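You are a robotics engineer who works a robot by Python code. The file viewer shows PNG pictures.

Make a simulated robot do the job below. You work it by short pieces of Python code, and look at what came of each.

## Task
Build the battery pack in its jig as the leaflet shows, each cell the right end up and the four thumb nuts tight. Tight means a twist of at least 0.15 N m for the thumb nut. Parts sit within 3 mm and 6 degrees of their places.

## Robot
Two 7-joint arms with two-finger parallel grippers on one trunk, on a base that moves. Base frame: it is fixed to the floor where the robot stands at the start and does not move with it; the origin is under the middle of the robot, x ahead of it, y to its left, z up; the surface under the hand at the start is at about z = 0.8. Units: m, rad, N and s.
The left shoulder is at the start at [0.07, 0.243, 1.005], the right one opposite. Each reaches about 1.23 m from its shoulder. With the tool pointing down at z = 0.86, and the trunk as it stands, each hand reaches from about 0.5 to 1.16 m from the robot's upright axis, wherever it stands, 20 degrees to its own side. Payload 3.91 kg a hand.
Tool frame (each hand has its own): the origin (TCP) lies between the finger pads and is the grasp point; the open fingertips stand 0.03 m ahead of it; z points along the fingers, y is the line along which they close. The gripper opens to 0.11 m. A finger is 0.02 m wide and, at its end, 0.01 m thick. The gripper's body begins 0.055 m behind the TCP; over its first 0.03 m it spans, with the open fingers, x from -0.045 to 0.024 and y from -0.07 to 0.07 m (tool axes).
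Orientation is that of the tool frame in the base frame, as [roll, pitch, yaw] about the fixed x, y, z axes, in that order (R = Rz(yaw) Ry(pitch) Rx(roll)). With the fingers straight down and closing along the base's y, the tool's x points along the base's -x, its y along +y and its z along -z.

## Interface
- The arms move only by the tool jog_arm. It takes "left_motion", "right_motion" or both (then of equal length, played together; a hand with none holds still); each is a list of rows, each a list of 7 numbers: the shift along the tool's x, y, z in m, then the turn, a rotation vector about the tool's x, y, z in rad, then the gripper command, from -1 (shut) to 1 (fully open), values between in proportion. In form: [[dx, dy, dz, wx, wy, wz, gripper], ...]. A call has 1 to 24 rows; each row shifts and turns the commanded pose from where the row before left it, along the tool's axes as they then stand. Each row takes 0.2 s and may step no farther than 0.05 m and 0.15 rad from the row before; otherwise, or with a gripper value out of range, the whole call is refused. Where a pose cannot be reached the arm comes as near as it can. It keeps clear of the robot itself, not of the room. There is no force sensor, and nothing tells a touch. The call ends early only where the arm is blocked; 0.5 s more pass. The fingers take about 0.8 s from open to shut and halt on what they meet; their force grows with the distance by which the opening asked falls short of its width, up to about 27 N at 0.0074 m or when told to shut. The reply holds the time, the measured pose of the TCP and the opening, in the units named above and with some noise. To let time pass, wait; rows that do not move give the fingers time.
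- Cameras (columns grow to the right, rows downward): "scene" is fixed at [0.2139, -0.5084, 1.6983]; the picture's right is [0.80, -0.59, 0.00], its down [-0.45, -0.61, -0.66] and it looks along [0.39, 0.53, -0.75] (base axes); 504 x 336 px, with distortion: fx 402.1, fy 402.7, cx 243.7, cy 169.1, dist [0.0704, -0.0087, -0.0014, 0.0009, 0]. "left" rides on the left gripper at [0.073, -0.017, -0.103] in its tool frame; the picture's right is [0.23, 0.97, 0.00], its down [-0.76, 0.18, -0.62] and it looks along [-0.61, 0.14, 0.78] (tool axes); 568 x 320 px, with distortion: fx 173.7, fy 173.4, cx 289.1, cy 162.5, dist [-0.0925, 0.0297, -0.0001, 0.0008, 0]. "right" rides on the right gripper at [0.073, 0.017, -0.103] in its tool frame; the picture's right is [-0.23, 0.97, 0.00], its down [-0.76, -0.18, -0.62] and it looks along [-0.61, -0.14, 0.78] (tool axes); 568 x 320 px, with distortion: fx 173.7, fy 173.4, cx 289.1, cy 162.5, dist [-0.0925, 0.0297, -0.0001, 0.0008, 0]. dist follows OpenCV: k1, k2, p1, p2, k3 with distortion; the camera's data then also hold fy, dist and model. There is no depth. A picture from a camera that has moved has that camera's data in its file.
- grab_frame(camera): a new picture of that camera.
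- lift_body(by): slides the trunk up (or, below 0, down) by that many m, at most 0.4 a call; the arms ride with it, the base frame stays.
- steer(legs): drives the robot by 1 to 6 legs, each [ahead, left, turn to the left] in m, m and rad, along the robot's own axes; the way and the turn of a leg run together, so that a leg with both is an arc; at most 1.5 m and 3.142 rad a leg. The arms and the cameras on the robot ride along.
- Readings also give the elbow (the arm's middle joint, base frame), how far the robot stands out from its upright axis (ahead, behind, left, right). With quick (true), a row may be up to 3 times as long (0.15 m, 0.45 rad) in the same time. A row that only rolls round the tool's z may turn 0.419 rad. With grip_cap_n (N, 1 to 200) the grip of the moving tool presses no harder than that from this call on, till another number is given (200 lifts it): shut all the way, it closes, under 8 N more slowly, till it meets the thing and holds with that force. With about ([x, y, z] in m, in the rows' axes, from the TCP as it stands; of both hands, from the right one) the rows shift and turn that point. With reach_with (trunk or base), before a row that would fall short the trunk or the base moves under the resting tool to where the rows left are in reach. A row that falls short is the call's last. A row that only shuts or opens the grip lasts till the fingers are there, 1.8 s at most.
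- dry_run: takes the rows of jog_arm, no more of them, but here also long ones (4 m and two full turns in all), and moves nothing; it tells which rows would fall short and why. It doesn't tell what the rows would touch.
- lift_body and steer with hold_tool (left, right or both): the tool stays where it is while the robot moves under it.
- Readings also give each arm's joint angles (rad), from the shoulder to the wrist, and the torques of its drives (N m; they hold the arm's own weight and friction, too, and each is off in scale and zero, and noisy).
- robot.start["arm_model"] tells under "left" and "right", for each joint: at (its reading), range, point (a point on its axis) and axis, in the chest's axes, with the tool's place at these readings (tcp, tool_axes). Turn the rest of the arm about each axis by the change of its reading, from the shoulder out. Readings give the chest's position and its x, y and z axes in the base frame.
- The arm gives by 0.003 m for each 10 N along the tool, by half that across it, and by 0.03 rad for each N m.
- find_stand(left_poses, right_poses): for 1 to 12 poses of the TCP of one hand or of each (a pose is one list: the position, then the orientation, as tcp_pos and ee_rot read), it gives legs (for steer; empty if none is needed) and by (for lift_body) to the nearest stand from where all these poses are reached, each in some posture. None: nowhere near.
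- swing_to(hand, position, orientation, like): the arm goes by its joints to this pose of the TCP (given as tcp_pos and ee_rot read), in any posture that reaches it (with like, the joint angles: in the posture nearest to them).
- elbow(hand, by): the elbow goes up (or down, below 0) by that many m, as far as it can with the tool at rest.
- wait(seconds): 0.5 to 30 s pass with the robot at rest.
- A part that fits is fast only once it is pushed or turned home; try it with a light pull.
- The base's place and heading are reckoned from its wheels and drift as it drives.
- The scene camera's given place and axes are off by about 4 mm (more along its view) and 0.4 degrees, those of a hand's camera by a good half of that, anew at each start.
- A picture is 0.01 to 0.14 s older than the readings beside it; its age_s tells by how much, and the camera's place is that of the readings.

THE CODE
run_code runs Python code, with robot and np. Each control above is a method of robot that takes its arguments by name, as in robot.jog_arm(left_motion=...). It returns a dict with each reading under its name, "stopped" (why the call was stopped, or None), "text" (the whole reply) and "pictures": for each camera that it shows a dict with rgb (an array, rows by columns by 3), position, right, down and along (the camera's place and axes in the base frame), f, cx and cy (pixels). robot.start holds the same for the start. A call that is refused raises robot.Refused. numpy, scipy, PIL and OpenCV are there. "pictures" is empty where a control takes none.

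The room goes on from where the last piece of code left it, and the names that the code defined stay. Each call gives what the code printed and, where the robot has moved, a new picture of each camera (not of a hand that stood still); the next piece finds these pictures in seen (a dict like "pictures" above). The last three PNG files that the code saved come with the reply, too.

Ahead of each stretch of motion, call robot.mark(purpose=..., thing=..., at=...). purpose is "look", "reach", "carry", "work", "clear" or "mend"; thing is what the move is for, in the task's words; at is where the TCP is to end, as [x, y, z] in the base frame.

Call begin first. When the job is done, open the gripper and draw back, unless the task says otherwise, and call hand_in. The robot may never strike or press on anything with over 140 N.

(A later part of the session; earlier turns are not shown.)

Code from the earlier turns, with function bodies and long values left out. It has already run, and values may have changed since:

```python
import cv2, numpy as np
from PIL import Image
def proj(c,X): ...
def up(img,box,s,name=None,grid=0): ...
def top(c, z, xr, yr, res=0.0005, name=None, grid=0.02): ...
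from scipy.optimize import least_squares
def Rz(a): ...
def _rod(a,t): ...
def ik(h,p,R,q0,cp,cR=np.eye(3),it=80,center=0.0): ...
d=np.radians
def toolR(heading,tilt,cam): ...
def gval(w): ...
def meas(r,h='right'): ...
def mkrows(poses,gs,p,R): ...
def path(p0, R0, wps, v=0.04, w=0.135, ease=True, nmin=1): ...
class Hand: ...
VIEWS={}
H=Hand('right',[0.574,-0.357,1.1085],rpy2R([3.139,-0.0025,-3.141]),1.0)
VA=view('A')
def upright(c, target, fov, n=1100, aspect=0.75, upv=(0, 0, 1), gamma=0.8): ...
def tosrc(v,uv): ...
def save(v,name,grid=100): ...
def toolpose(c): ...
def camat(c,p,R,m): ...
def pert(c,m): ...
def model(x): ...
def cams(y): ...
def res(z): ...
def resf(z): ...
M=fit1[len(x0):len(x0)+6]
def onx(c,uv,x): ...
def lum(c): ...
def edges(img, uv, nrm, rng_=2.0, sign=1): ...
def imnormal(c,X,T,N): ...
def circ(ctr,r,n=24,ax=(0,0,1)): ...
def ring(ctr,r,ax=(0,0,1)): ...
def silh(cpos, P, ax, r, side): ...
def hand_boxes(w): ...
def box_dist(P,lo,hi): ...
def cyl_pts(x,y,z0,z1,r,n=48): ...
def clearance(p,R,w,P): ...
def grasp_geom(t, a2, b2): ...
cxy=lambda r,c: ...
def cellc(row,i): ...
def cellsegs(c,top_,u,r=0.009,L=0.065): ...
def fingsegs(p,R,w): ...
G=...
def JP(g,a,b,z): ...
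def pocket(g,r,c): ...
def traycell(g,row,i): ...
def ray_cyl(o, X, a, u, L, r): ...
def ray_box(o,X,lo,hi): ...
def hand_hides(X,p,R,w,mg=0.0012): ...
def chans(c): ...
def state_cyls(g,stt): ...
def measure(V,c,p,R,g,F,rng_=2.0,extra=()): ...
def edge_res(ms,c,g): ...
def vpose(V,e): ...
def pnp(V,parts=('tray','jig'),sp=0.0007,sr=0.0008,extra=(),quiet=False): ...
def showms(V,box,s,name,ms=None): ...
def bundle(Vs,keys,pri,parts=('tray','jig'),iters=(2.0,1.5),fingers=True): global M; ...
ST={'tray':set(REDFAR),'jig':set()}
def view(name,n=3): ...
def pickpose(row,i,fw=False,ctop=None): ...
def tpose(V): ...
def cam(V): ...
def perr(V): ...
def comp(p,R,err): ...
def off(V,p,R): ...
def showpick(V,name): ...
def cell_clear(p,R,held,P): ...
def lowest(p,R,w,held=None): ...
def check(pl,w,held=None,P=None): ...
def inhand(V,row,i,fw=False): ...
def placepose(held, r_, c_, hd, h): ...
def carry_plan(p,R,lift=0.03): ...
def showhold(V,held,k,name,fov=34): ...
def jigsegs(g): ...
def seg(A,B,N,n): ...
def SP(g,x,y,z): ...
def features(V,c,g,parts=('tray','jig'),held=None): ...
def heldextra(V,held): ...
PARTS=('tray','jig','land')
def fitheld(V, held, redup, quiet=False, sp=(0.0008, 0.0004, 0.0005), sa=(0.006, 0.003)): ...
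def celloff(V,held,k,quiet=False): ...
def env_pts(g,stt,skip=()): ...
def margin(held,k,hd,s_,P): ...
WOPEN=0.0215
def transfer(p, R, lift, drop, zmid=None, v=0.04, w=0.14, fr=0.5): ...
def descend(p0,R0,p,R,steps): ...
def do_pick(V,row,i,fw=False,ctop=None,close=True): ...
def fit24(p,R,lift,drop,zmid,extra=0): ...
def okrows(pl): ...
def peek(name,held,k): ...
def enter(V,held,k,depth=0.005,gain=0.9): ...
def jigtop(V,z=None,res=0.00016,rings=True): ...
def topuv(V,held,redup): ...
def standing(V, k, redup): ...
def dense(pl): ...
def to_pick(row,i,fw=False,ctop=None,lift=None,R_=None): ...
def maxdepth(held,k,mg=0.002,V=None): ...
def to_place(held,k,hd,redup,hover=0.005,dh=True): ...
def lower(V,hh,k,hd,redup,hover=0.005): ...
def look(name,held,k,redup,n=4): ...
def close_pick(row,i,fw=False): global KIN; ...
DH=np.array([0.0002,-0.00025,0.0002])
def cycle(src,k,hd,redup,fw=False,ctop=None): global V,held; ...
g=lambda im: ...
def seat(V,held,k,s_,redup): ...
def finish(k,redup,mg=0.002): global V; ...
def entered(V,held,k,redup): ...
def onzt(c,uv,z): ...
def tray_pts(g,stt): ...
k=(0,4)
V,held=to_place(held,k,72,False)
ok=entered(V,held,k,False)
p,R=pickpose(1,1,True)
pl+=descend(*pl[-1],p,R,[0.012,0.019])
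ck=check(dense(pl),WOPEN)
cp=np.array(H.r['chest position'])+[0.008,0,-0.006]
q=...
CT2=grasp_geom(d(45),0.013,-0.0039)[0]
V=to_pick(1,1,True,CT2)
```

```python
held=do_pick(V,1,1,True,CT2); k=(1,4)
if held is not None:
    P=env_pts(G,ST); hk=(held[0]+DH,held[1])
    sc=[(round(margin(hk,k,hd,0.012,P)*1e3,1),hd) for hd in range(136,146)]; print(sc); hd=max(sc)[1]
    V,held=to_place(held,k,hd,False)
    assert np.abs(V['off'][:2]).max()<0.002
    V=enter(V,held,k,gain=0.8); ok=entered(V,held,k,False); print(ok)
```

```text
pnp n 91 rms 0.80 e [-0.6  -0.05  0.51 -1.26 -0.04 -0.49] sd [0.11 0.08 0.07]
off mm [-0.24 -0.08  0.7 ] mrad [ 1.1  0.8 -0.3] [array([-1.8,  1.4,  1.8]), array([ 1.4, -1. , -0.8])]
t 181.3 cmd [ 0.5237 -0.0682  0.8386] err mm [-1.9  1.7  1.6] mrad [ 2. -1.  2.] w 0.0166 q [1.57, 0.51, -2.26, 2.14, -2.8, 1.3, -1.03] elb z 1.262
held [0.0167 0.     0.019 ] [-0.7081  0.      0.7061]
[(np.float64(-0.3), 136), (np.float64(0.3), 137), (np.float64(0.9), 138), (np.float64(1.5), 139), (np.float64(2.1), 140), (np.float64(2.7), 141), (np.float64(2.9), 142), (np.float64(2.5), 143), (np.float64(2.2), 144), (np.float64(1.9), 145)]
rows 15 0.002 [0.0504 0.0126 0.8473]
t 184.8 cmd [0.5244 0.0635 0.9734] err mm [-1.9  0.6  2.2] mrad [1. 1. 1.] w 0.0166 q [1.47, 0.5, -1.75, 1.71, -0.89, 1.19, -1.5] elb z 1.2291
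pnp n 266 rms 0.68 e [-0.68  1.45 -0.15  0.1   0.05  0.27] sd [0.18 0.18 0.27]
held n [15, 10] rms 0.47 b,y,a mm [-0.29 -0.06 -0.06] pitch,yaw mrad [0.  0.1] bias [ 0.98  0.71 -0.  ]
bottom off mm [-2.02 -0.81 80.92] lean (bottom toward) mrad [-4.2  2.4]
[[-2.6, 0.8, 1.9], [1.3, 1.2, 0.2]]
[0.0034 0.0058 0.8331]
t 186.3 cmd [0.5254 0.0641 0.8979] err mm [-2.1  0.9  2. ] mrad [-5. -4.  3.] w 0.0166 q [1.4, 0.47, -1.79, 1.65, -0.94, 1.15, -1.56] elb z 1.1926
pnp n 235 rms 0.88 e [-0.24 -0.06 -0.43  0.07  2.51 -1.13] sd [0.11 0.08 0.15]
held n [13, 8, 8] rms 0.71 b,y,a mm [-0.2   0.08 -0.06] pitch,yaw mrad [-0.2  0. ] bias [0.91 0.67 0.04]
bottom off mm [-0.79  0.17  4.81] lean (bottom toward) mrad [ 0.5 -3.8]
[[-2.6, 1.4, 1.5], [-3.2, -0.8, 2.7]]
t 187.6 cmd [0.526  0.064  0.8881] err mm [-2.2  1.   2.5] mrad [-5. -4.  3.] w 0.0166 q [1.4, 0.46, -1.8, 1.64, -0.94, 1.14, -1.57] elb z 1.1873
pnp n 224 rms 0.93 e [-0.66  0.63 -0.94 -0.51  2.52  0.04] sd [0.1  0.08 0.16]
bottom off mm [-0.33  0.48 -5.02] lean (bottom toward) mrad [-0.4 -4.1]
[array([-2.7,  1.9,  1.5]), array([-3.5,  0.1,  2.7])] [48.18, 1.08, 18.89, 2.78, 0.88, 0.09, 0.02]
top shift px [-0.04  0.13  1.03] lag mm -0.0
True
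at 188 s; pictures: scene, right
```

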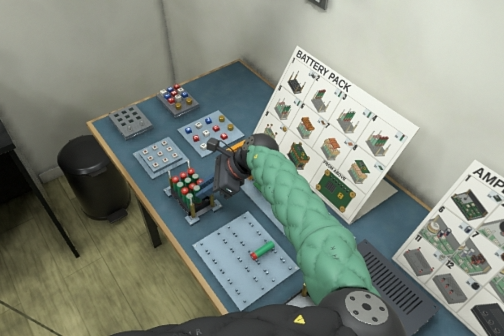

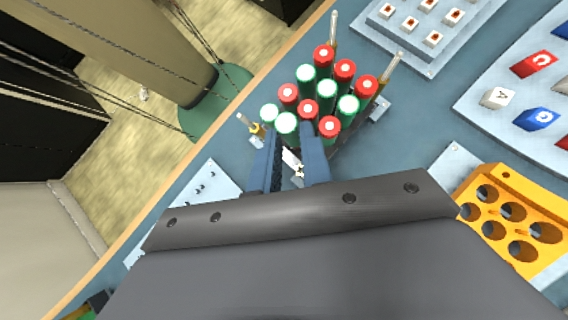

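```python
finish((1,4),False,0.0013)
P=env_pts(G,ST); P=P[np.linalg.norm(P[:,:2]-pocket(G,2,4)[:2],axis=1)<0.05]
for a2,b2 in [(0.013,-0.004),(0.012,-0.0036),(0.0115,-0.0033),(0.012,-0.003)]:
    hk=grasp_geom(d(45),a2,b2)
    for s_ in (0.0045,0.006):
        sc=[(round(margin(hk,(2,4),hd,s_,P)*1e3,1),hd) for hd in range(112,128)]; print(a2,b2,s_,max(sc))
```

```text
depth 0.019 [2.7 2.5 2.5 2.5 2.5 2.5 2.5 2.5 2.5 2.5 2.5 2.5 2.5 2.5]
pnp n 192 rms 0.86 e [-0.41  0.21  0.17 -0.55  3.91 -0.2 ] sd [0.09 0.06 0.15]
bottom off mm [ -0.43  -0.13 -18.7 ] lean (bottom toward) mrad [-1.5 -4.2]
[array([-2.9,  1.6,  1.8]), array([-3.6,  1.2,  3.3])] [48.45, 1.55, 19.01, 2.51, 0.8, 0.2, -0.01]
top shift [-0.19  0.03  1.13]
t 189.5 cmd [0.5262 0.0637 0.8742] err mm [-3.   3.1  1.7] mrad [-5. -3.  4.] w 0.0219 q [1.38, 0.46, -1.81, 1.62, -0.95, 1.14, -1.58] elb z 1.1788
pnp n 189 rms 0.81 e [ 0.04 -0.46  0.56  0.28  4.76  0.19] sd [0.08 0.06 0.14]
seated top off mm [ 0.  -0.2] size px 1.08
0.013 -0.004 0.0045 (np.float64(1.4), 123)
0.013 -0.004 0.006 (np.float64(0.7), 125)
0.012 -0.0036 0.0045 (np.float64(2.0), 121)
0.012 -0.0036 0.006 (np.float64(1.4), 123)
0.0115 -0.0033 0.0045 (np.float64(2.3), 120)
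0.0115 -0.0033 0.006 (np.float64(1.7), 122)
0.012 -0.003 0.0045 (np.float64(2.2), 120)
0.012 -0.003 0.006 (np.float64(1.6), 122)
at 190 s; pictures: scene, right
```

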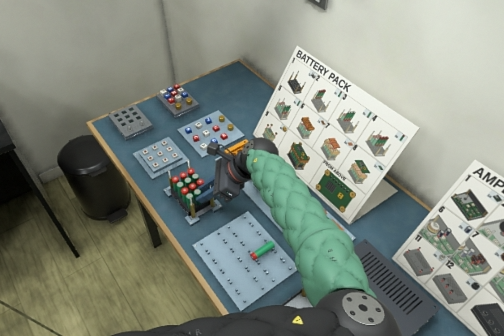

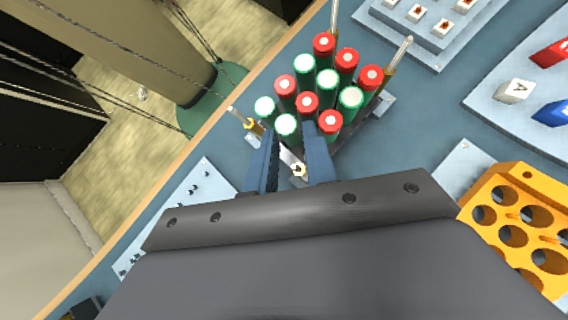

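```python
CT3=grasp_geom(d(45),0.012,-0.0037)[0]; k=(2,4)
ERRPICK=[np.array([-0.0016,-0.0001,0.0018]),np.array([-0.001,-0.003,0.001])]
ERRPLACE=[np.array([-0.0020,0.0014,0.0015]),np.array([-0.001,-0.001,0.0])]
V=to_pick(1,3,False,CT3); held=do_pick(V,1,3,False,CT3)
if held is not None:
    hk=(held[0]+DH,held[1]); sc=[(round(float(margin(hk,k,hd,0.005,P))*1e3,1),hd) for hd in range(116,127)]; print(sc); hd=max(sc)[1]
    V,held=to_place(held,k,hd,False); showhold(V,held,k,'a.png',30)
```

```text
rows 24 zm 0.95 clear [0.0009 0.0042 0.0135 0.0278 0.0265] 0.0176 low 0.8249
t 194.9 cmd [ 0.592  -0.1309  0.8531] err mm [-1.6  0.1  3.5] mrad [-1. -2. -2.] w 0.0219 q [1.59, 0.44, -2.17, 1.41, -0.85, 1.53, 0.74] elb z 1.2715
pnp n 89 rms 0.80 e [-0.15 -0.35  0.08 -0.05  0.03  0.09] sd [0.26 0.09 0.16]
off mm [0.59 0.09 0.93] mrad [-0.5 -0.2 -0.8] [[-1.0, -0.0, 2.7], [-1.5, -3.2, 0.2]]
pnp n 60 rms 0.97 e [ 0.2  -0.16  0.18 -0.08  0.13 -0.48] sd [0.32 0.1  0.15]
off mm [-0.14  0.79  0.06] mrad [-1.6  2.1 -0.8] [array([-1.1,  0.8,  2.8]), array([-3.1, -1.1, -0.6])]
t 196.6 cmd [ 0.5914 -0.131   0.8372] err mm [-1.4  0.4  2. ] mrad [-3.  1. -3.] w 0.0168 q [1.56, 0.43, -2.17, 1.39, -0.86, 1.52, 0.73] elb z 1.2592
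held [0.0156 0.     0.0192] [-0.7042  0.      0.71  ]
[(0.8, 116), (1.1, 117), (1.3, 118), (1.6, 119), (1.8, 120), (1.8, 121), (1.5, 122), (1.2, 123), (0.8, 124), (0.5, 125), (0.2, 126)]
rows 20 0.01 [0.0513 0.0129 0.848 ]
t 201.0 cmd [0.5425 0.0579 0.9742] err mm [-2.4  0.7  2.5] mrad [ 0.  2. -0.] w 0.0168 q [1.35, 0.58, -1.6, 1.78, -1.1, 1.03, -1.13] elb z 1.1832
pnp n 298 rms 0.78 e [-0.74  0.1   0.25  0.65 -0.13 -0.34] sd [0.17 0.15 0.27]
held n [14, 8, 7] rms 0.91 b,y,a mm [-0.22 -0.2  -0.03] pitch,yaw mrad [0.9 0.6] bias [ 0.9   0.39 -0.22]
bottom off mm [-0.51 -1.53 81.1 ] lean (bottom toward) mrad [-1.3  2.5]
[[-2.4, -0.0, 2.5], [0.4, 0.3, -1.9]]
[0.0016 0.0056 0.8331]
t 202.7 cmd [0.5428 0.0591 0.8986] err mm [-3.1  2.3  1.3] mrad [-0.  1. -4.] w 0.0168 q [1.28, 0.56, -1.64, 1.72, -1.13, 0.98, -1.2] elb z 1.1461
pnp n 215 rms 0.80 e [ 0.35  0.22  0.69 -0.02  3.47  0.12] sd [0.1  0.07 0.17]
held n [15, 14, 5] rms 0.50 b,y,a mm [-0.1  -0.24 -0.07] pitch,yaw mrad [1.2 0.4] bias [ 0.95  0.59 -0.11]
bottom off mm [-0.61  1.42  4.61] lean (bottom toward) mrad [-5.7  0.8]
[[-2.4, 1.8, 1.6], [0.4, 5.2, -4.4]]
at 203 s; pictures: scene, right, a.png
```

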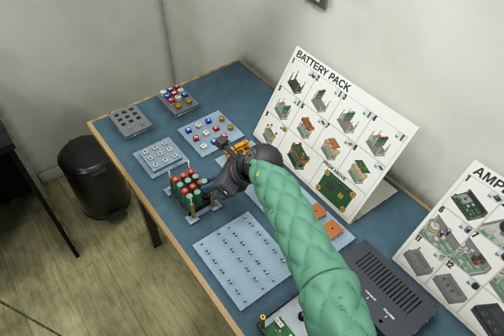

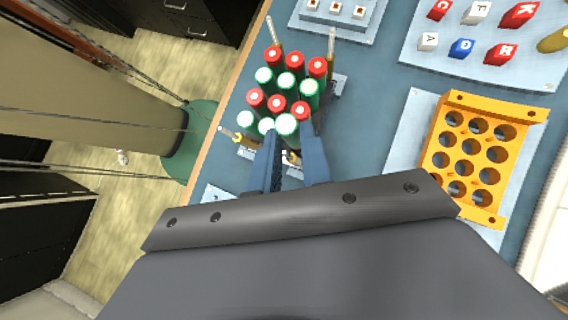

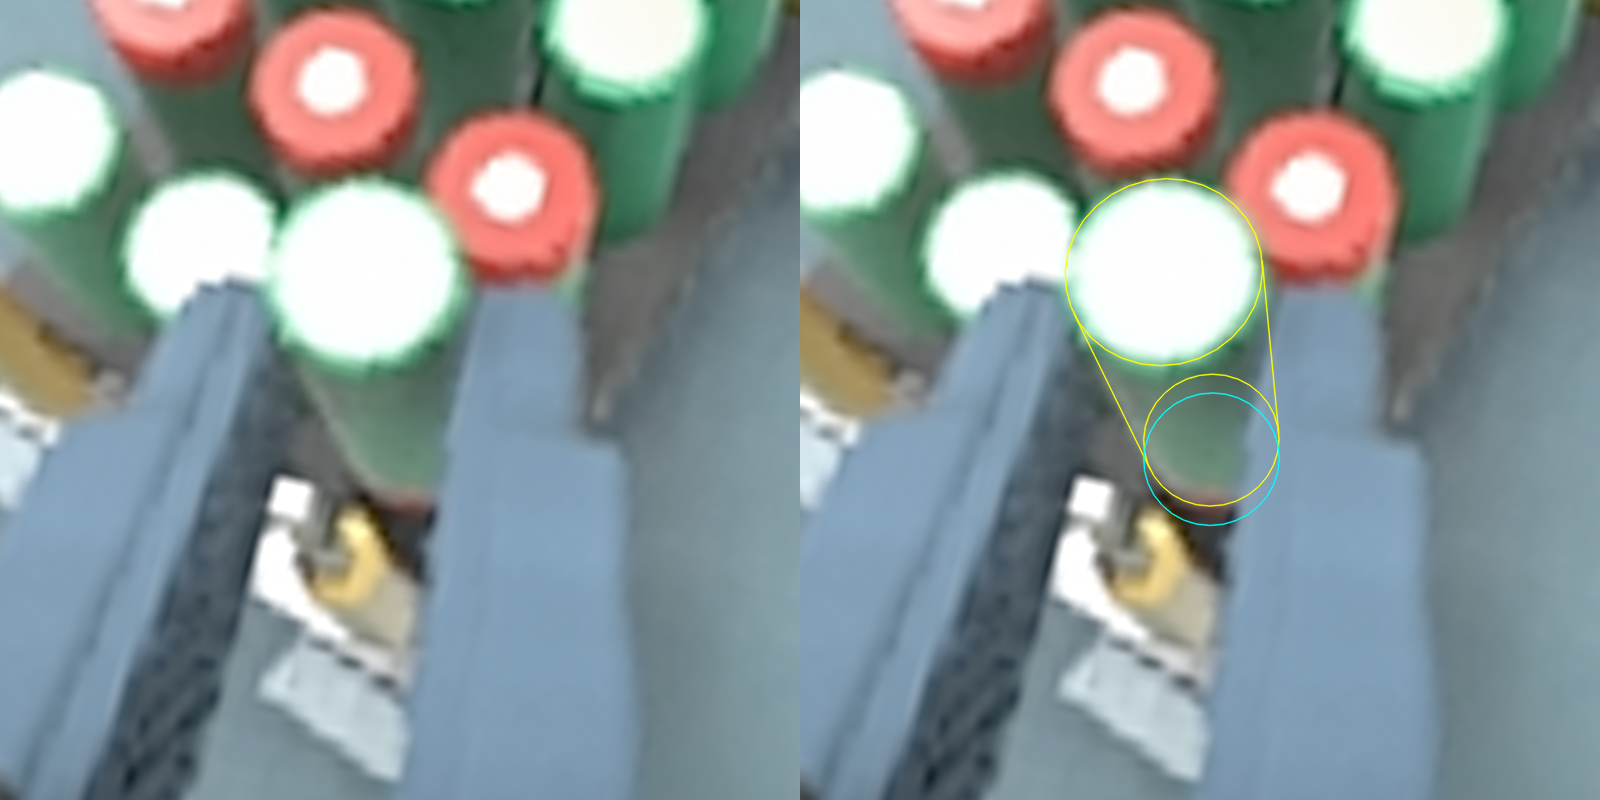

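```python
V=enter(V,held,k,depth=0.0052,gain=0.9); ok=entered(V,held,k,False); print(ok)
print(clearance(*tpose(V),0.017,P),clearance(*tpose(V),0.0215,P))
```

```text
t 203.9 cmd [0.5433 0.0578 0.8888] err mm [-2.7  0.7  2.8] mrad [ 2.  8. -0.] w 0.0168 q [1.26, 0.56, -1.64, 1.71, -1.13, 0.98, -1.22] elb z 1.1395
pnp n 197 rms 0.90 e [ 0.46 -0.09 -0.29 -0.19  3.99 -2.09] sd [0.11 0.07 0.16]
bottom off mm [-0.07 -0.1  -4.2 ] lean (bottom toward) mrad [-10.4   2.6]
[array([-2.1,  1.5,  2.5]), array([ 2.3,  9.9, -3.3])] [45.07, 3.04, 18.29, 2.53, 0.16, -0.37, -0.03]
top shift px [-0.02 -0.04  1.07] lag mm 0.9
True
0.00093891997457089 0.0030044096937966746
at 204 s; pictures: scene, right
```

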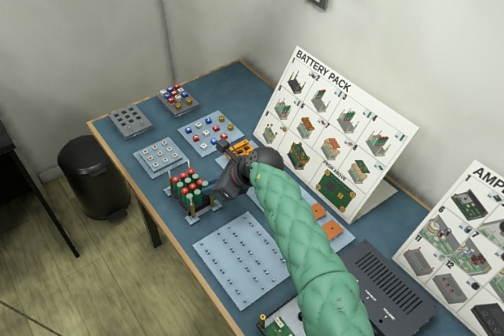

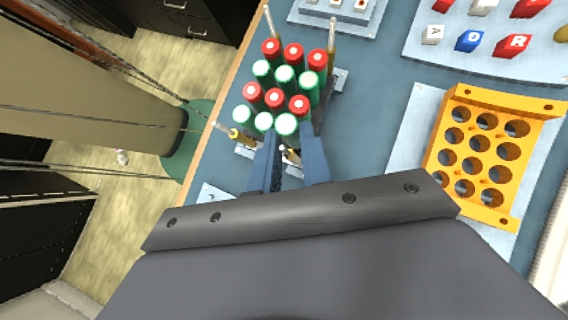

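```python
H.go([(H.p+[0,0,-0.002],H.R)],show=False)
robot.mark(purpose='clear',thing='cell 12',at=list(H.p+[0,0,0.05]))
H.grip(gval(WOPEN)); ST['jig'].add(k)
V=view('rel24',4); pnp(V,PARTS,sp=0.0008,sr=0.0009)
for kk in sorted(ST['jig']): print(kk,end=' '); standing(V,kk,kk[1] in (1,3))
up(V['rgb'],(200,0,560,240),4,'a.png',20)
```

```text
t 205.2 cmd [0.5433 0.0578 0.8868] err mm [-3.6  1.4  1.5] mrad [-1. -3. -2.] w 0.0219 q [1.26, 0.56, -1.64, 1.71, -1.14, 0.98, -1.22] elb z 1.1368
pnp n 197 rms 0.91 e [ 0.62  0.32  0.62 -0.16  3.9  -1.44] sd [0.11 0.07 0.17]
(0, 1) seated top off mm [0.2 0. ] size px -0.23
(0, 2) seated top off mm [ 0.4 -0.2] size px 0.64
(0, 3) seated top off mm [0.3 0.1] size px 0.23
(0, 4) seated top off mm [0.3 0.1] size px 0.93
(1, 1) seated top off mm [0.4 0.1] size px -0.27
(1, 2) seated top off mm [0.4 0.5] size px 0.48
(1, 3) seated top off mm [0.3 0.1] size px -0.07
(1, 4) seated top off mm [-0.1 -0.1] size px 0.91
(2, 1) seated top off mm [ 0.1 -0.3] size px -0.32
(2, 2) seated top off mm [-0.2  0.4] size px 0.59
(2, 3) seated top off mm [0.1 0.3] size px -0.06
(2, 4) seated top off mm [-0.2 -0.1] size px 0.74
at 205 s; pictures: scene, right, a.png
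```

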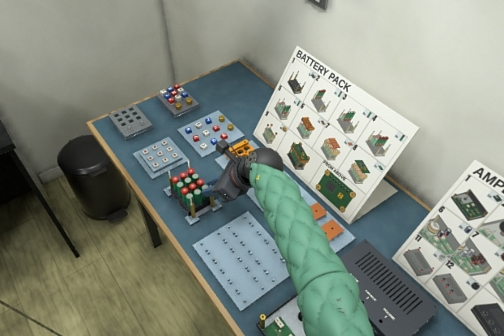

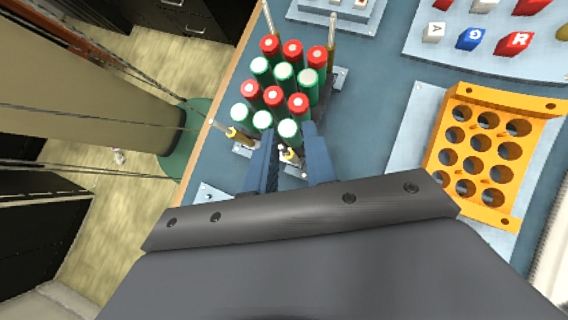

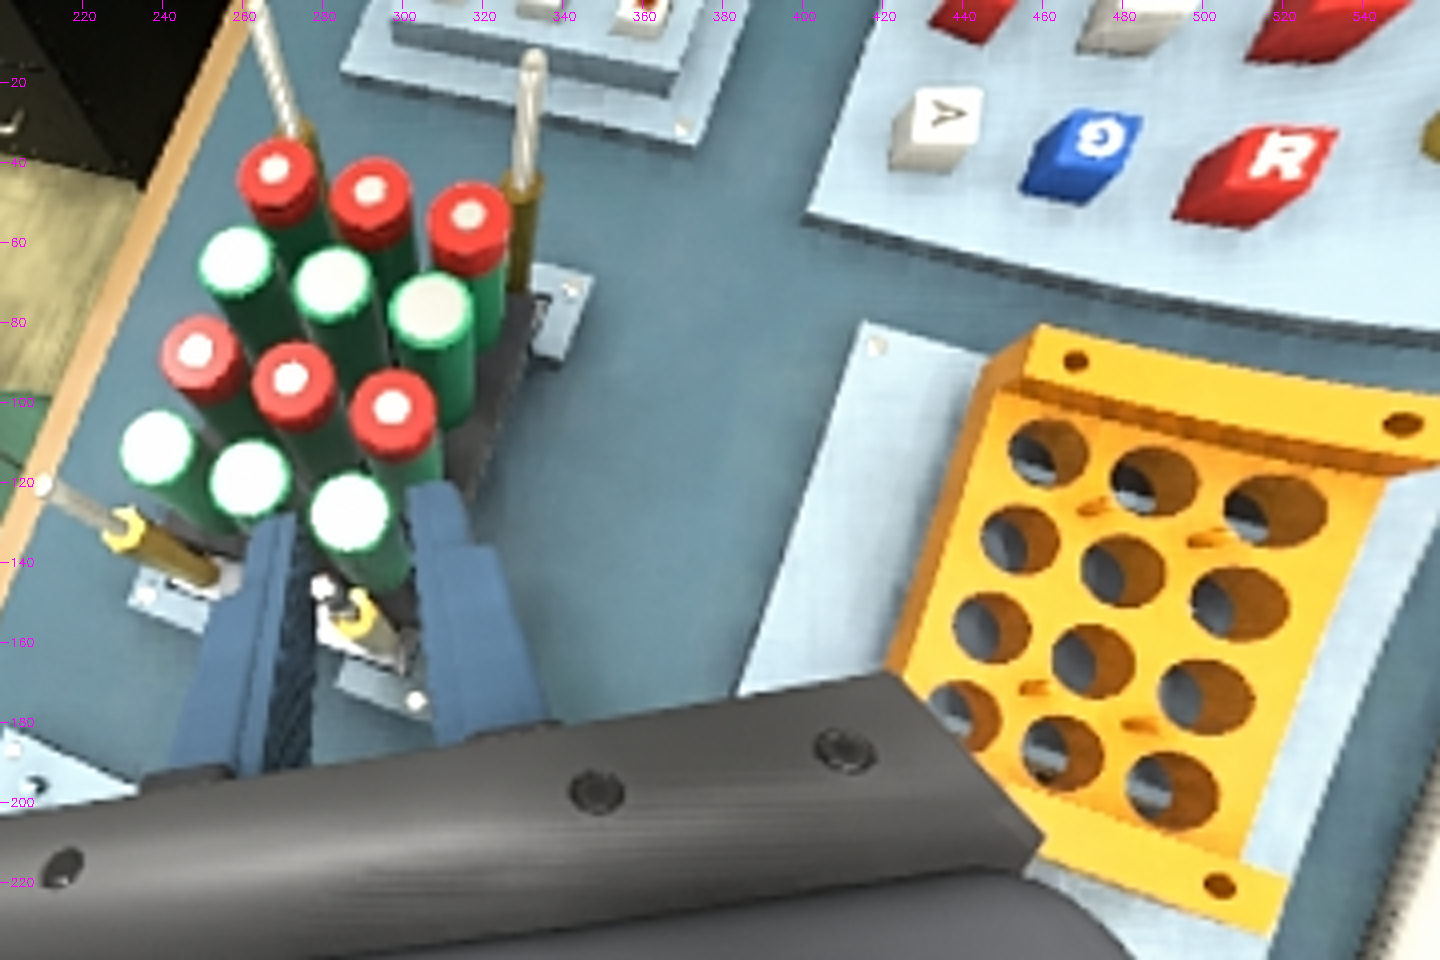

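```python
ims=[top(cam(VIEWS[n]),0.828,(0.65,0.76),(0.05,0.20),0.0002,None,0.02) for n in ('top02','hov04','top24','rel24')]
Image.fromarray(np.vstack([np.hstack(ims[:2]),np.hstack(ims[2:])])).save('a.png')
v1=upright(cam(VIEWS['at11']),(0.69,0.11,0.825),36,aspect=0.35); v2=upright(cam(VIEWS['rel04']),(0.70,0.11,0.825),50,aspect=0.7)
Image.fromarray(np.vstack([up(v['rgb'],(0,0,1100,v['rgb'].shape[0]),1,None,100) for v in (v1,v2)])).save('b.png')
```

```text
at 205 s; pictures: a.png, b.png
```

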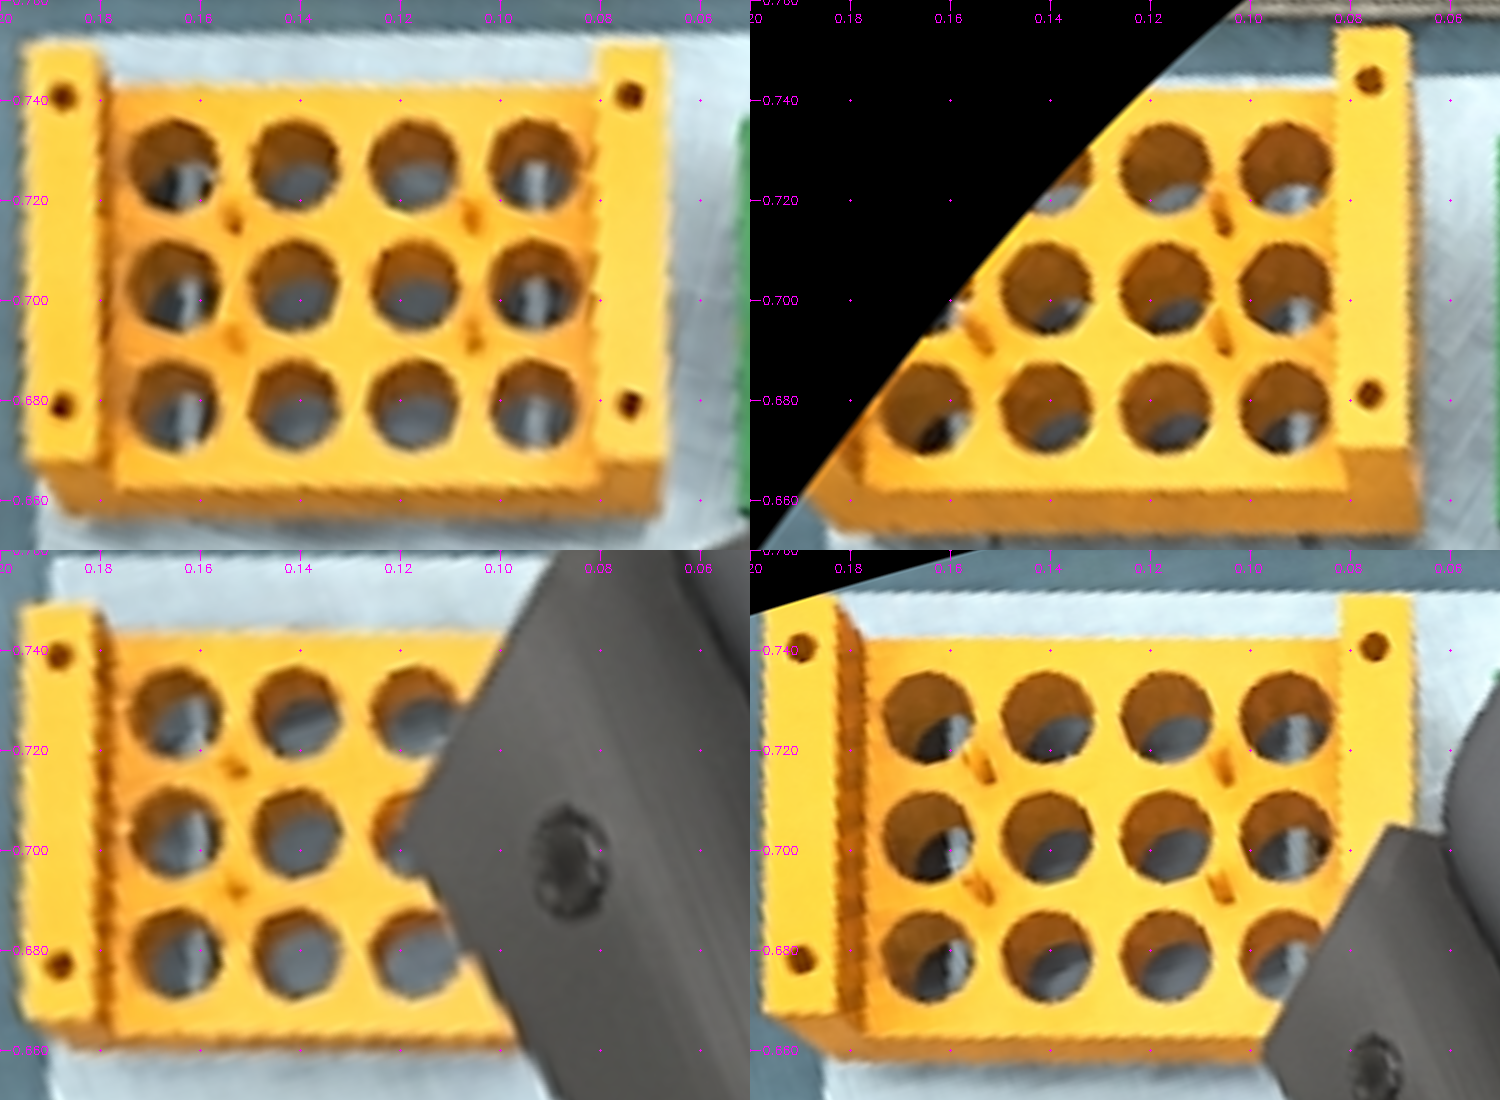

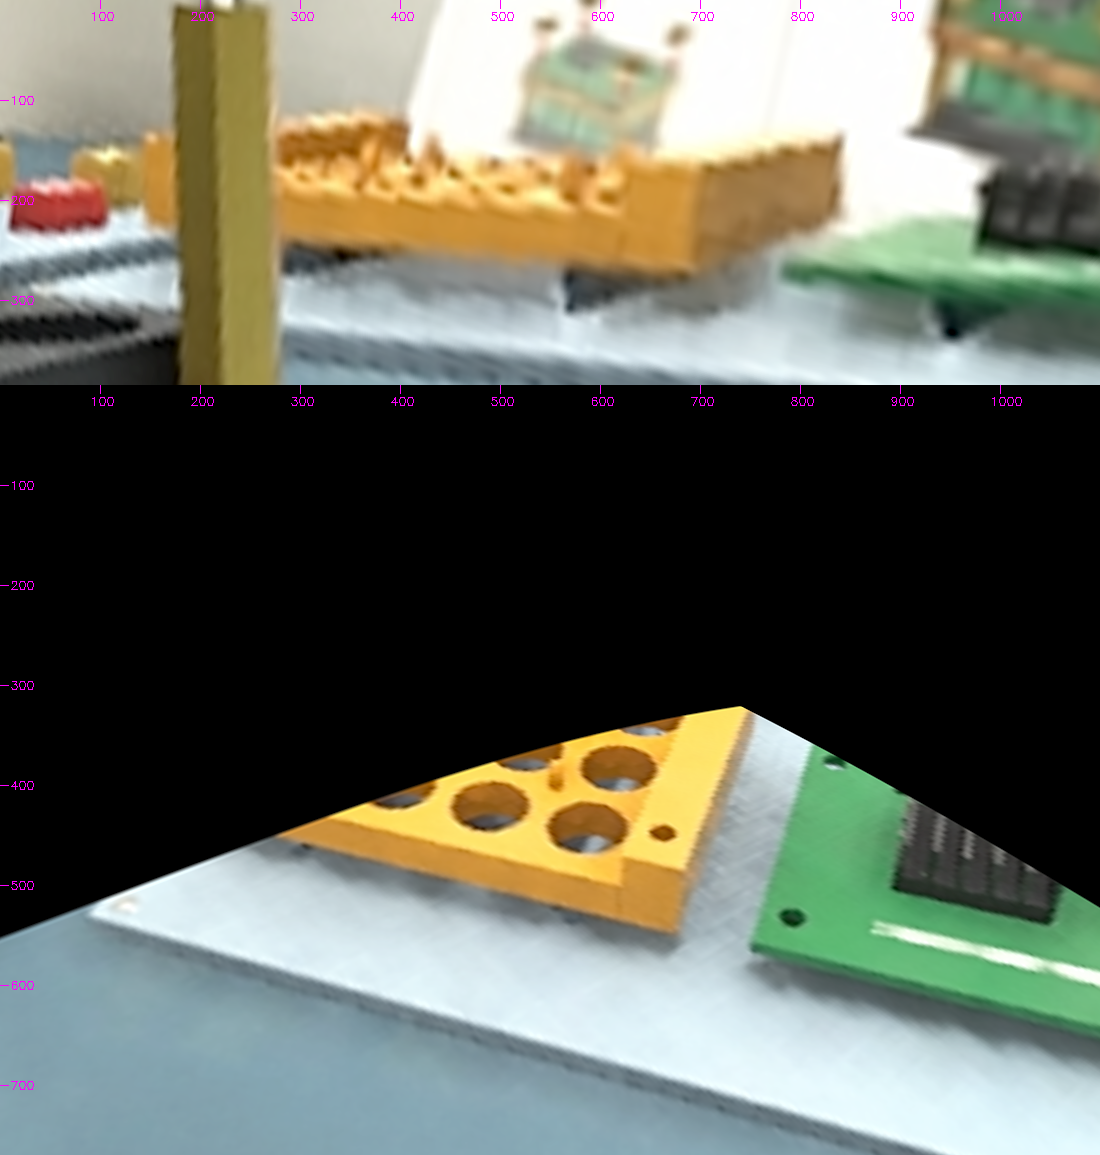

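```python
src17 = r'''
HG=dict(hx=0.7025,hy=0.1285,hz=0.8275,hyaw=0.0,rh=0.0093,rb=0.0025,rail=0.009,th=0.012,hw=0.040,hl=0.063,b_h=0.0)
def holder_feats(T,o,g,held=False):
    # T(g)->(origin at deck-top centre, R). features of the orange holder
    F=[]; ez=np.array([0,0,1.]); O,R=T(g); ol=(o-O)@R
    def W(g,X): O,R=T(g); return X[0]@R.T+O,X[1]@R.T,X[2]@R.T
    def vis(X):
        Xl=(X-O)@R; h=np.zeros(len(X),bool)
        for s in (1,-1): h|=ray_box(ol,Xl+[0,0,1e-4],np.array([-0.041,min(s*0.047,s*0.064),0.0002]),np.array([0.041,max(s*0.047,s*0.064),g['rail']+0.001]))
        for a in (1,-1):
            for b in (1,-1): h|=ray_cyl(ol,Xl,np.array([a*0.012,b*0.024,0.0005]),ez,0.008,0.0028)
        return ~h
    for r_ in range(3):
        for c_ in (1,2,3,4):
            fn=lambda g,o,r_=r_,c_=c_:W(g,circ(np.array([(r_-1)*0.024,(2.5-c_)*0.024,0]),g['rh'],24))
            F.append(dict(fn=fn,ch='R',sign=1,bias='b_h',own=None,chk=lambda i,o:(o>170)&(i<0.8*o),sd=0.3,mask=vis(fn(g,o)[0]),span=1.6))
    for a in (1,-1):
        for b in (1,-1):
            F.append(dict(fn=lambda g,o,a=a,b=b:W(g,circ(np.array([a*0.030,b*0.055,g['rail']]),g['rb'],12)),ch='R',sign=1,bias='b_h',own=None,chk=lambda i,o:(o>170)&(i<0.8*o),sd=0.3,span=1.4))
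    for s in (1,-1):
        z=(lambda g:-g['th']) if s*ol[0]>0.042 else (lambda g:0.0)
        F.append(dict(fn=lambda g,o,s=s,z=z:W(g,seg(np.array([s*g['hw'],-0.042,z(g)]),np.array([s*g['hw'],0.042,z(g)]),(s,0,-1 if z(g)<0 else 0),20)),ch='y',sign=-1,bias=None,own=None,chk=lambda i,o:(i>50)&(o<0.3*i),sd=0.6))
        z=(lambda g:-g['th']) if s*ol[1]>0.064 else (lambda g:g['rail'])
        F.append(dict(fn=lambda g,o,s=s,z=z:W(g,seg(np.array([-0.036,s*g['hl'],z(g)]),np.array([0.036,s*g['hl'],z(g)]),(0,s,-1 if z(g)<0 else 0),16)),ch='y',sign=-1,bias=None,own=None,chk=lambda i,o:(i>50)&(o<0.3*i),sd=0.6))
    return F
_chans0=chans
def chans(c):
    ch=_chans0(c)
    if 'R' not in ch: ch['R']=c['rgb'][...,0].astype(np.float32); ch['G']=c['rgb'][...,1].astype(np.float32); ch['B']=c['rgb'][...,2].astype(np.float32)
    return ch
def fit_obj(Vs,featfn,g,keys,pri={},iters=(2.5,1.5),quiet=False):
    g=dict(g)
    for rg in iters:
        MS=[]
        for V in Vs:
            p,R=tpose(V); c=cam(V); ms=measure(V,c,p,R,{**G,**g},featfn(c['position'],g),rg,V.get('extra',())); MS.append((ms,c)); V['oms']=ms
        def f(z):
            gg={**G,**g}; gg.update(zip(keys,z)); return np.r_[np.concatenate([edge_res(ms,c,gg) for ms,c in MS]),[(gg[k]-v[0])/v[1] for k,v in pri.items() if k in keys]]
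        s=least_squares(f,[g[k] for k in keys],x_scale=[1 if k.startswith('b_') else 1e-3 for k in keys],loss='soft_l1'); g.update(zip(keys,map(float,s.x)))
    if not quiet: print({k:round(g[k],4) for k in keys},'n',len(s.fun),'rms %.2f'%np.sqrt(np.mean(s.fun**2)))
    return g
def showobj(V,g,box,s,name):
    im=up(V['rgb'],box,s,None,20); c=cam(V)
    for f,ok,e,n in V['oms']:
        u=proj(c,f['fn']({**G,**g},c['position'])[0][ok])
        for a,b in zip(e,u):
            cv2.circle(im,tuple(np.round((a-box[:2]+.5)*s-.5).astype(int).tolist()),2,(0,0,255),-1); cv2.circle(im,tuple(np.round((b-box[:2]+.5)*s-.5).astype(int).tolist()),1,(255,0,255),-1)
    Image.fromarray(im).save(name)
Tfree=lambda g:(np.array([g['hx'],g['hy'],g['hz']]),Rz(g['hyaw']))
'''
open('lib17.py','w').write(src17); exec(src17)
HV=[VIEWS[n] for n in ('top02','hov02','top03','hov03','top04','hov04','top24','rel24','rel14','rel13')]
HG=fit_obj(HV,lambda o,g:holder_feats(Tfree,o,g),HG,list(HG),dict(b_h=(0,0.4)))
for V_ in HV: fit_obj([V_],lambda o,g:holder_feats(Tfree,o,g),HG,['hx','hy','hyaw'],iters=(1.5,))
showobj(VIEWS['rel24'],HG,(400,70,568,245),6,'a.png')
Image.fromarray(np.vstack([top(cam(VIEWS[n]),0.806,(0.38,0.78),(-0.06,0.26),0.0005,None,0.02) for n in ('top24',)]+[top(cam(VIEWS[n]),0.806,(0.38,0.78),(-0.06,0.26),0.0005,None,0.02) for n in ('top04',)])).save('b.png')
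```

```text
{'hx': 0.7035, 'hy': 0.1293, 'hz': 0.8269, 'hyaw': 0.0002, 'rh': 0.0095, 'rb': 0.0028, 'rail': 0.0086, 'th': 0.0104, 'hw': 0.0401, 'hl': 0.062, 'b_h': -0.2599} n 2652 rms 0.76
{'hx': 0.7037, 'hy': 0.1294, 'hyaw': 0.0011} n 386 rms 0.57
{'hx': 0.7037, 'hy': 0.1291, 'hyaw': -0.0005} n 374 rms 0.76
{'hx': 0.7036, 'hy': 0.1293, 'hyaw': -0.0003} n 397 rms 0.57
{'hx': 0.7033, 'hy': 0.1293, 'hyaw': 0.0014} n 359 rms 0.69
{'hx': 0.7036, 'hy': 0.1294, 'hyaw': -0.0004} n 396 rms 0.70
{'hx': 0.7035, 'hy': 0.1294, 'hyaw': 0.0011} n 243 rms 0.65
{'hx': 0.704, 'hy': 0.1293, 'hyaw': 0.0027} n 165 rms 0.59
{'hx': 0.7034, 'hy': 0.1291, 'hyaw': 0.0004} n 244 rms 0.60
{'hx': 0.7036, 'hy': 0.1293, 'hyaw': 0.003} n 27 rms 0.48
{'hx': 0.7037, 'hy': 0.1292, 'hyaw': 0.0018} n 61 rms 0.63
at 205 s; pictures: a.png, b.png
```

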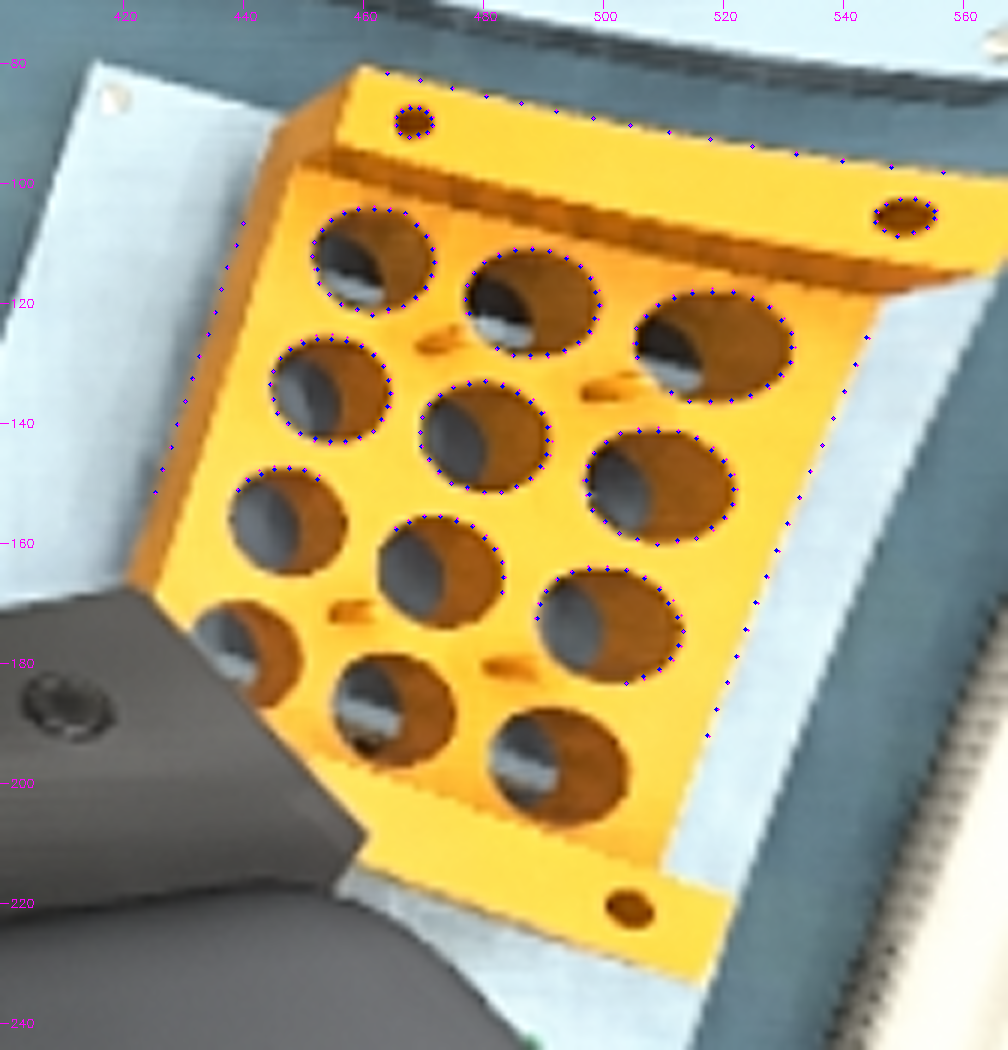

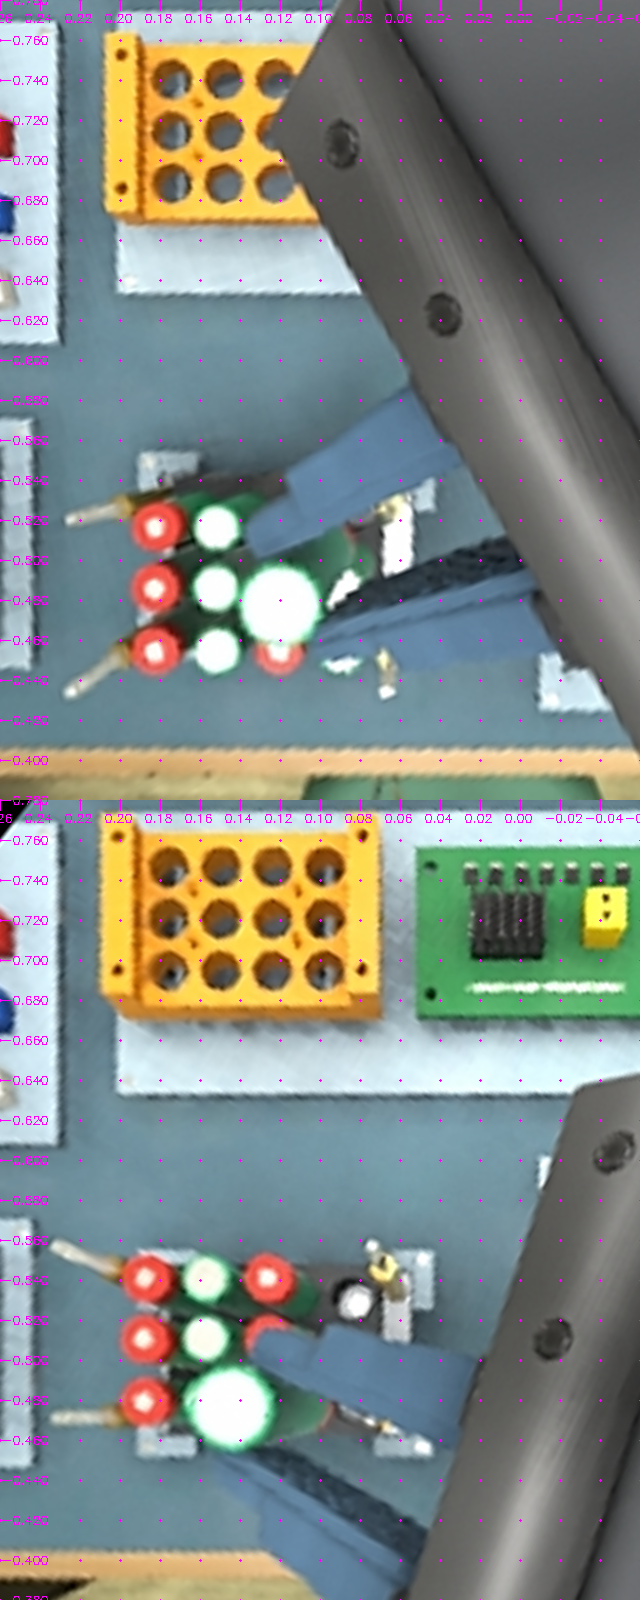

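```python
src18 = r'''
G.update(qx0=0.634,qy1=0.2015,qx1=0.774,ty1=-0.010,tx0=0.425,tx1=0.602,ztop=G['zp']+0.045,b_cp=0.0,b_cm=0.5,lz=0.8062)
def land2(o,g):
    z=lambda g:g['lz']; F=[]
    ed=[lambda g,o:seg((g['qx0'],-0.22,z(g)),(g['qx0'],0.195,z(g)),(-1,0,0),70),
        lambda g,o:seg((0.638,g['qy1'],z(g)),(0.765,g['qy1'],z(g)),(0,1,0),24),
        lambda g,o:seg((0.43,g['ty1'],z(g)),(0.597,g['ty1'],z(g)),(0,1,0),34),
        lambda g,o:seg((g['tx0'],-0.21,z(g)),(g['tx0'],-0.014,z(g)),(-1,0,0),30),
        lambda g,o:seg((g['tx1'],-0.21,z(g)),(g['tx1'],-0.014,z(g)),(1,0,0),30)]
    for fn in ed: F.append(dict(fn=fn,ch='l',sign=-1,bias=None,own=None,chk=lambda i,o:(i-o>35)&(i>140),sd=0.35))
    F.append(dict(fn=lambda g,o:seg(SP(g,g['tx'],-0.15,g['tz']),SP(g,g['tx'],0.045,g['tz']),(1,0,0),28),ch='y',sign=-1,bias=None,own=None,chk=lambda i,o:(i-o>30),sd=0.4))
    return F
TOPOFF={}
def celltops(o,g,through=None):
    F=[]
    for r_ in range(3):
        for c_ in (1,2,3,4):
            plus=c_ in (1,3)
            fn=lambda g,o,r_=r_,c_=c_,plus=plus:circ(np.r_[pocket(g,r_,c_)[:2]+TOPOFF.get((r_,c_),0),g['ztop']],g['rbut'] if plus else g['rdisc'],12 if plus else 20)
            f=dict(fn=fn,ch='min',sign=-1,bias='b_cp' if plus else 'b_cm',own=('j',r_,c_),chk=lambda i,o:(i-o>35),sd=0.4,span=1.5)
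            if through is not None: f['mask']=through(fn(g,o)[0])
            F.append(f)
    return F
_features1=features
MASKFN=None
def features(V,c,g,parts=('tray','jig'),held=None):
    F=_features1(V,c,g,parts); o=c['position']
    if 'land2' in parts: F+=land2(o,g)
    if 'tops' in parts: F+=celltops(o,g)
    mf=V.get('maskfn')
    if mf is not None:
        for f in F:
            m=mf(o,f['fn'](g,o)[0]); f['mask']=m&f['mask'] if 'mask' in f else m
    return F
'''
open('lib18.py','w').write(src18); exec(src18)
LV=[VIEWS[n] for n in ('A','top02','hov02','top03','hov03','top04','hov04','top24','rel24','rel14','rel13','top13','top23','top14','hov14','hov23')]
pnp(VA,PARTS)
g2=fit_obj(LV,land2,{k:G[k] for k in ('qx0','qy1','ty1','tx0','tx1','lz')},['qx0','qy1','ty1','tx0','tx1','lz'],dict(lz=(0.8062,0.0004)),iters=(3,1.5)); G.update(g2)
for V_ in LV[::2]: fit_obj([V_],land2,g2,['qx0','ty1'],dict(qx0=(g2['qx0'],0.003),ty1=(g2['ty1'],0.003)),iters=(1.5,))
RV=toolR(d(90),0,1)
pg=np.array([HG['hx'],HG['hy']-0.004,HG['hz']-0.0115+0.03])
ERR=[np.array([-0.0015,0.0008,0.0015]),np.array([0.,0.,0.])]
pc,Rc=comp(pg+[0,0,0.040],RV,ERR)
pl=transfer(pc,Rc,0.95-H.p[2],0.03,0.955,w=0.12); pl+=descend(*pl[-1],pc,Rc,[0.02,0.01])
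ws=np.interp(np.arange(len(pl)),[0,2,len(pl)-4,len(pl)],[0.0215,0.0215,0.094,0.094])
P=env_pts(G,ST); print(len(pl),[round(float(clearance(p_,R_,w_,P)),3) for (p_,R_),w_ in zip(pl,ws)]); print(H.dry(pl))
```

```text
pnp n 384 rms 0.66 e [ 0.37 -0.67  1.14  0.07  0.1  -0.46] sd [0.15 0.13 0.21]
{'qx0': 0.6335, 'qy1': 0.2017, 'ty1': -0.0096, 'tx0': 0.4247, 'tx1': 0.6021, 'lz': 0.8058} n 710 rms 0.67
{'qx0': 0.6338, 'ty1': -0.0096} n 125 rms 0.56
{'qx0': 0.6336, 'ty1': -0.0096} n 30 rms 0.42
{'qx0': 0.6334, 'ty1': -0.0096} n 36 rms 0.43
{'qx0': 0.6336, 'ty1': -0.0096} n 43 rms 0.33
{'qx0': 0.6334, 'ty1': -0.0098} n 46 rms 0.35
{'qx0': 0.6334, 'ty1': -0.0096} n 26 rms 0.33
{'qx0': 0.6335, 'ty1': -0.0096} n 51 rms 0.23
{'qx0': 0.6335, 'ty1': -0.0096} n 53 rms 0.30
13 [0.002, 0.023, 0.028, 0.03, 0.041, 0.058, 0.072, 0.084, 0.093, 0.104, 0.112, 0.108, 0.107]
every row is in reach
at 205 s; pictures: scene
```

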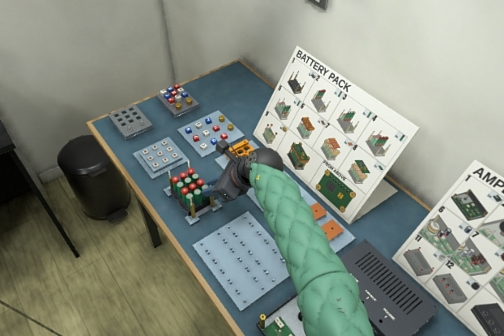

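```python
robot.mark(purpose='reach',thing='top holder',at=list(pg))
H.run(pl,gs=[gval(w_) for w_ in ws])
src19 = r'''
def pnp2(V,extraF=None,g=None,parts=('land','land2','jig','tops'),sp=0.0008,sr=0.001,quiet=False):
    e=V.get('e',np.zeros(6)); gg={**G,**(g or {})}
    for rg in (3.0,1.5):
        p,R=vpose(V,e); c=camat(V,p,R,M); F=features(V,c,gg,parts)+(extraF(c['position'],gg) if extraF else [])
        ms=measure(V,c,p,R,gg,F,rg,V.get('extra',()))
        s=least_squares(lambda e:np.r_[edge_res(ms,camat(V,*vpose(V,e),M),gg),e/np.r_[[sp]*3,[sr]*3]],e,x_scale=1e-3,loss='soft_l1'); e=s.x
    V['e']=e; V['oms']=ms; V['ms']=ms
    if not quiet: print('pnp n',len(s.fun)-6,'rms %.2f'%np.sqrt(np.mean(s.fun[:-6]**2)),'e',(e*1e3).round(2),'sd',(np.sqrt(np.diag(np.linalg.inv(s.jac.T@s.jac)))*1e3).round(2)[:3],'err',[np.round(a*1e3,1).tolist() for a in perr(V)])
'''
open('lib19.py','w').write(src19); exec(src19)
V=view('Hpre',3); pnp2(V,lambda o,g:holder_feats(Tfree,o,g),HG,parts=('land2',)); print(off(V,pg+[0,0,0.04],RV)); showobj(V,HG,(100,0,480,220),3,'a.png')
```

```text
t 208.4 cmd [0.705  0.1245 0.8839] err mm [-2.1  1.5  0.7] mrad [ 1. -2.  5.] w 0.0936 q [1.55, 0.15, -1.95, 1.32, -1.5, 1.19, -0.41] elb z 1.2656
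pnp n 450 rms 0.83 e [ 0.47 -0.4   0.31  6.77 -4.66  0.15] sd [0.12 0.11 0.11] err [[-1.9, 1.5, 1.3], [8.4, -6.9, 4.3]]
off mm [-0.39  0.68 -0.16] mrad [ 8.4 -6.9  4.3]
at 208 s; pictures: scene, right, a.png
```

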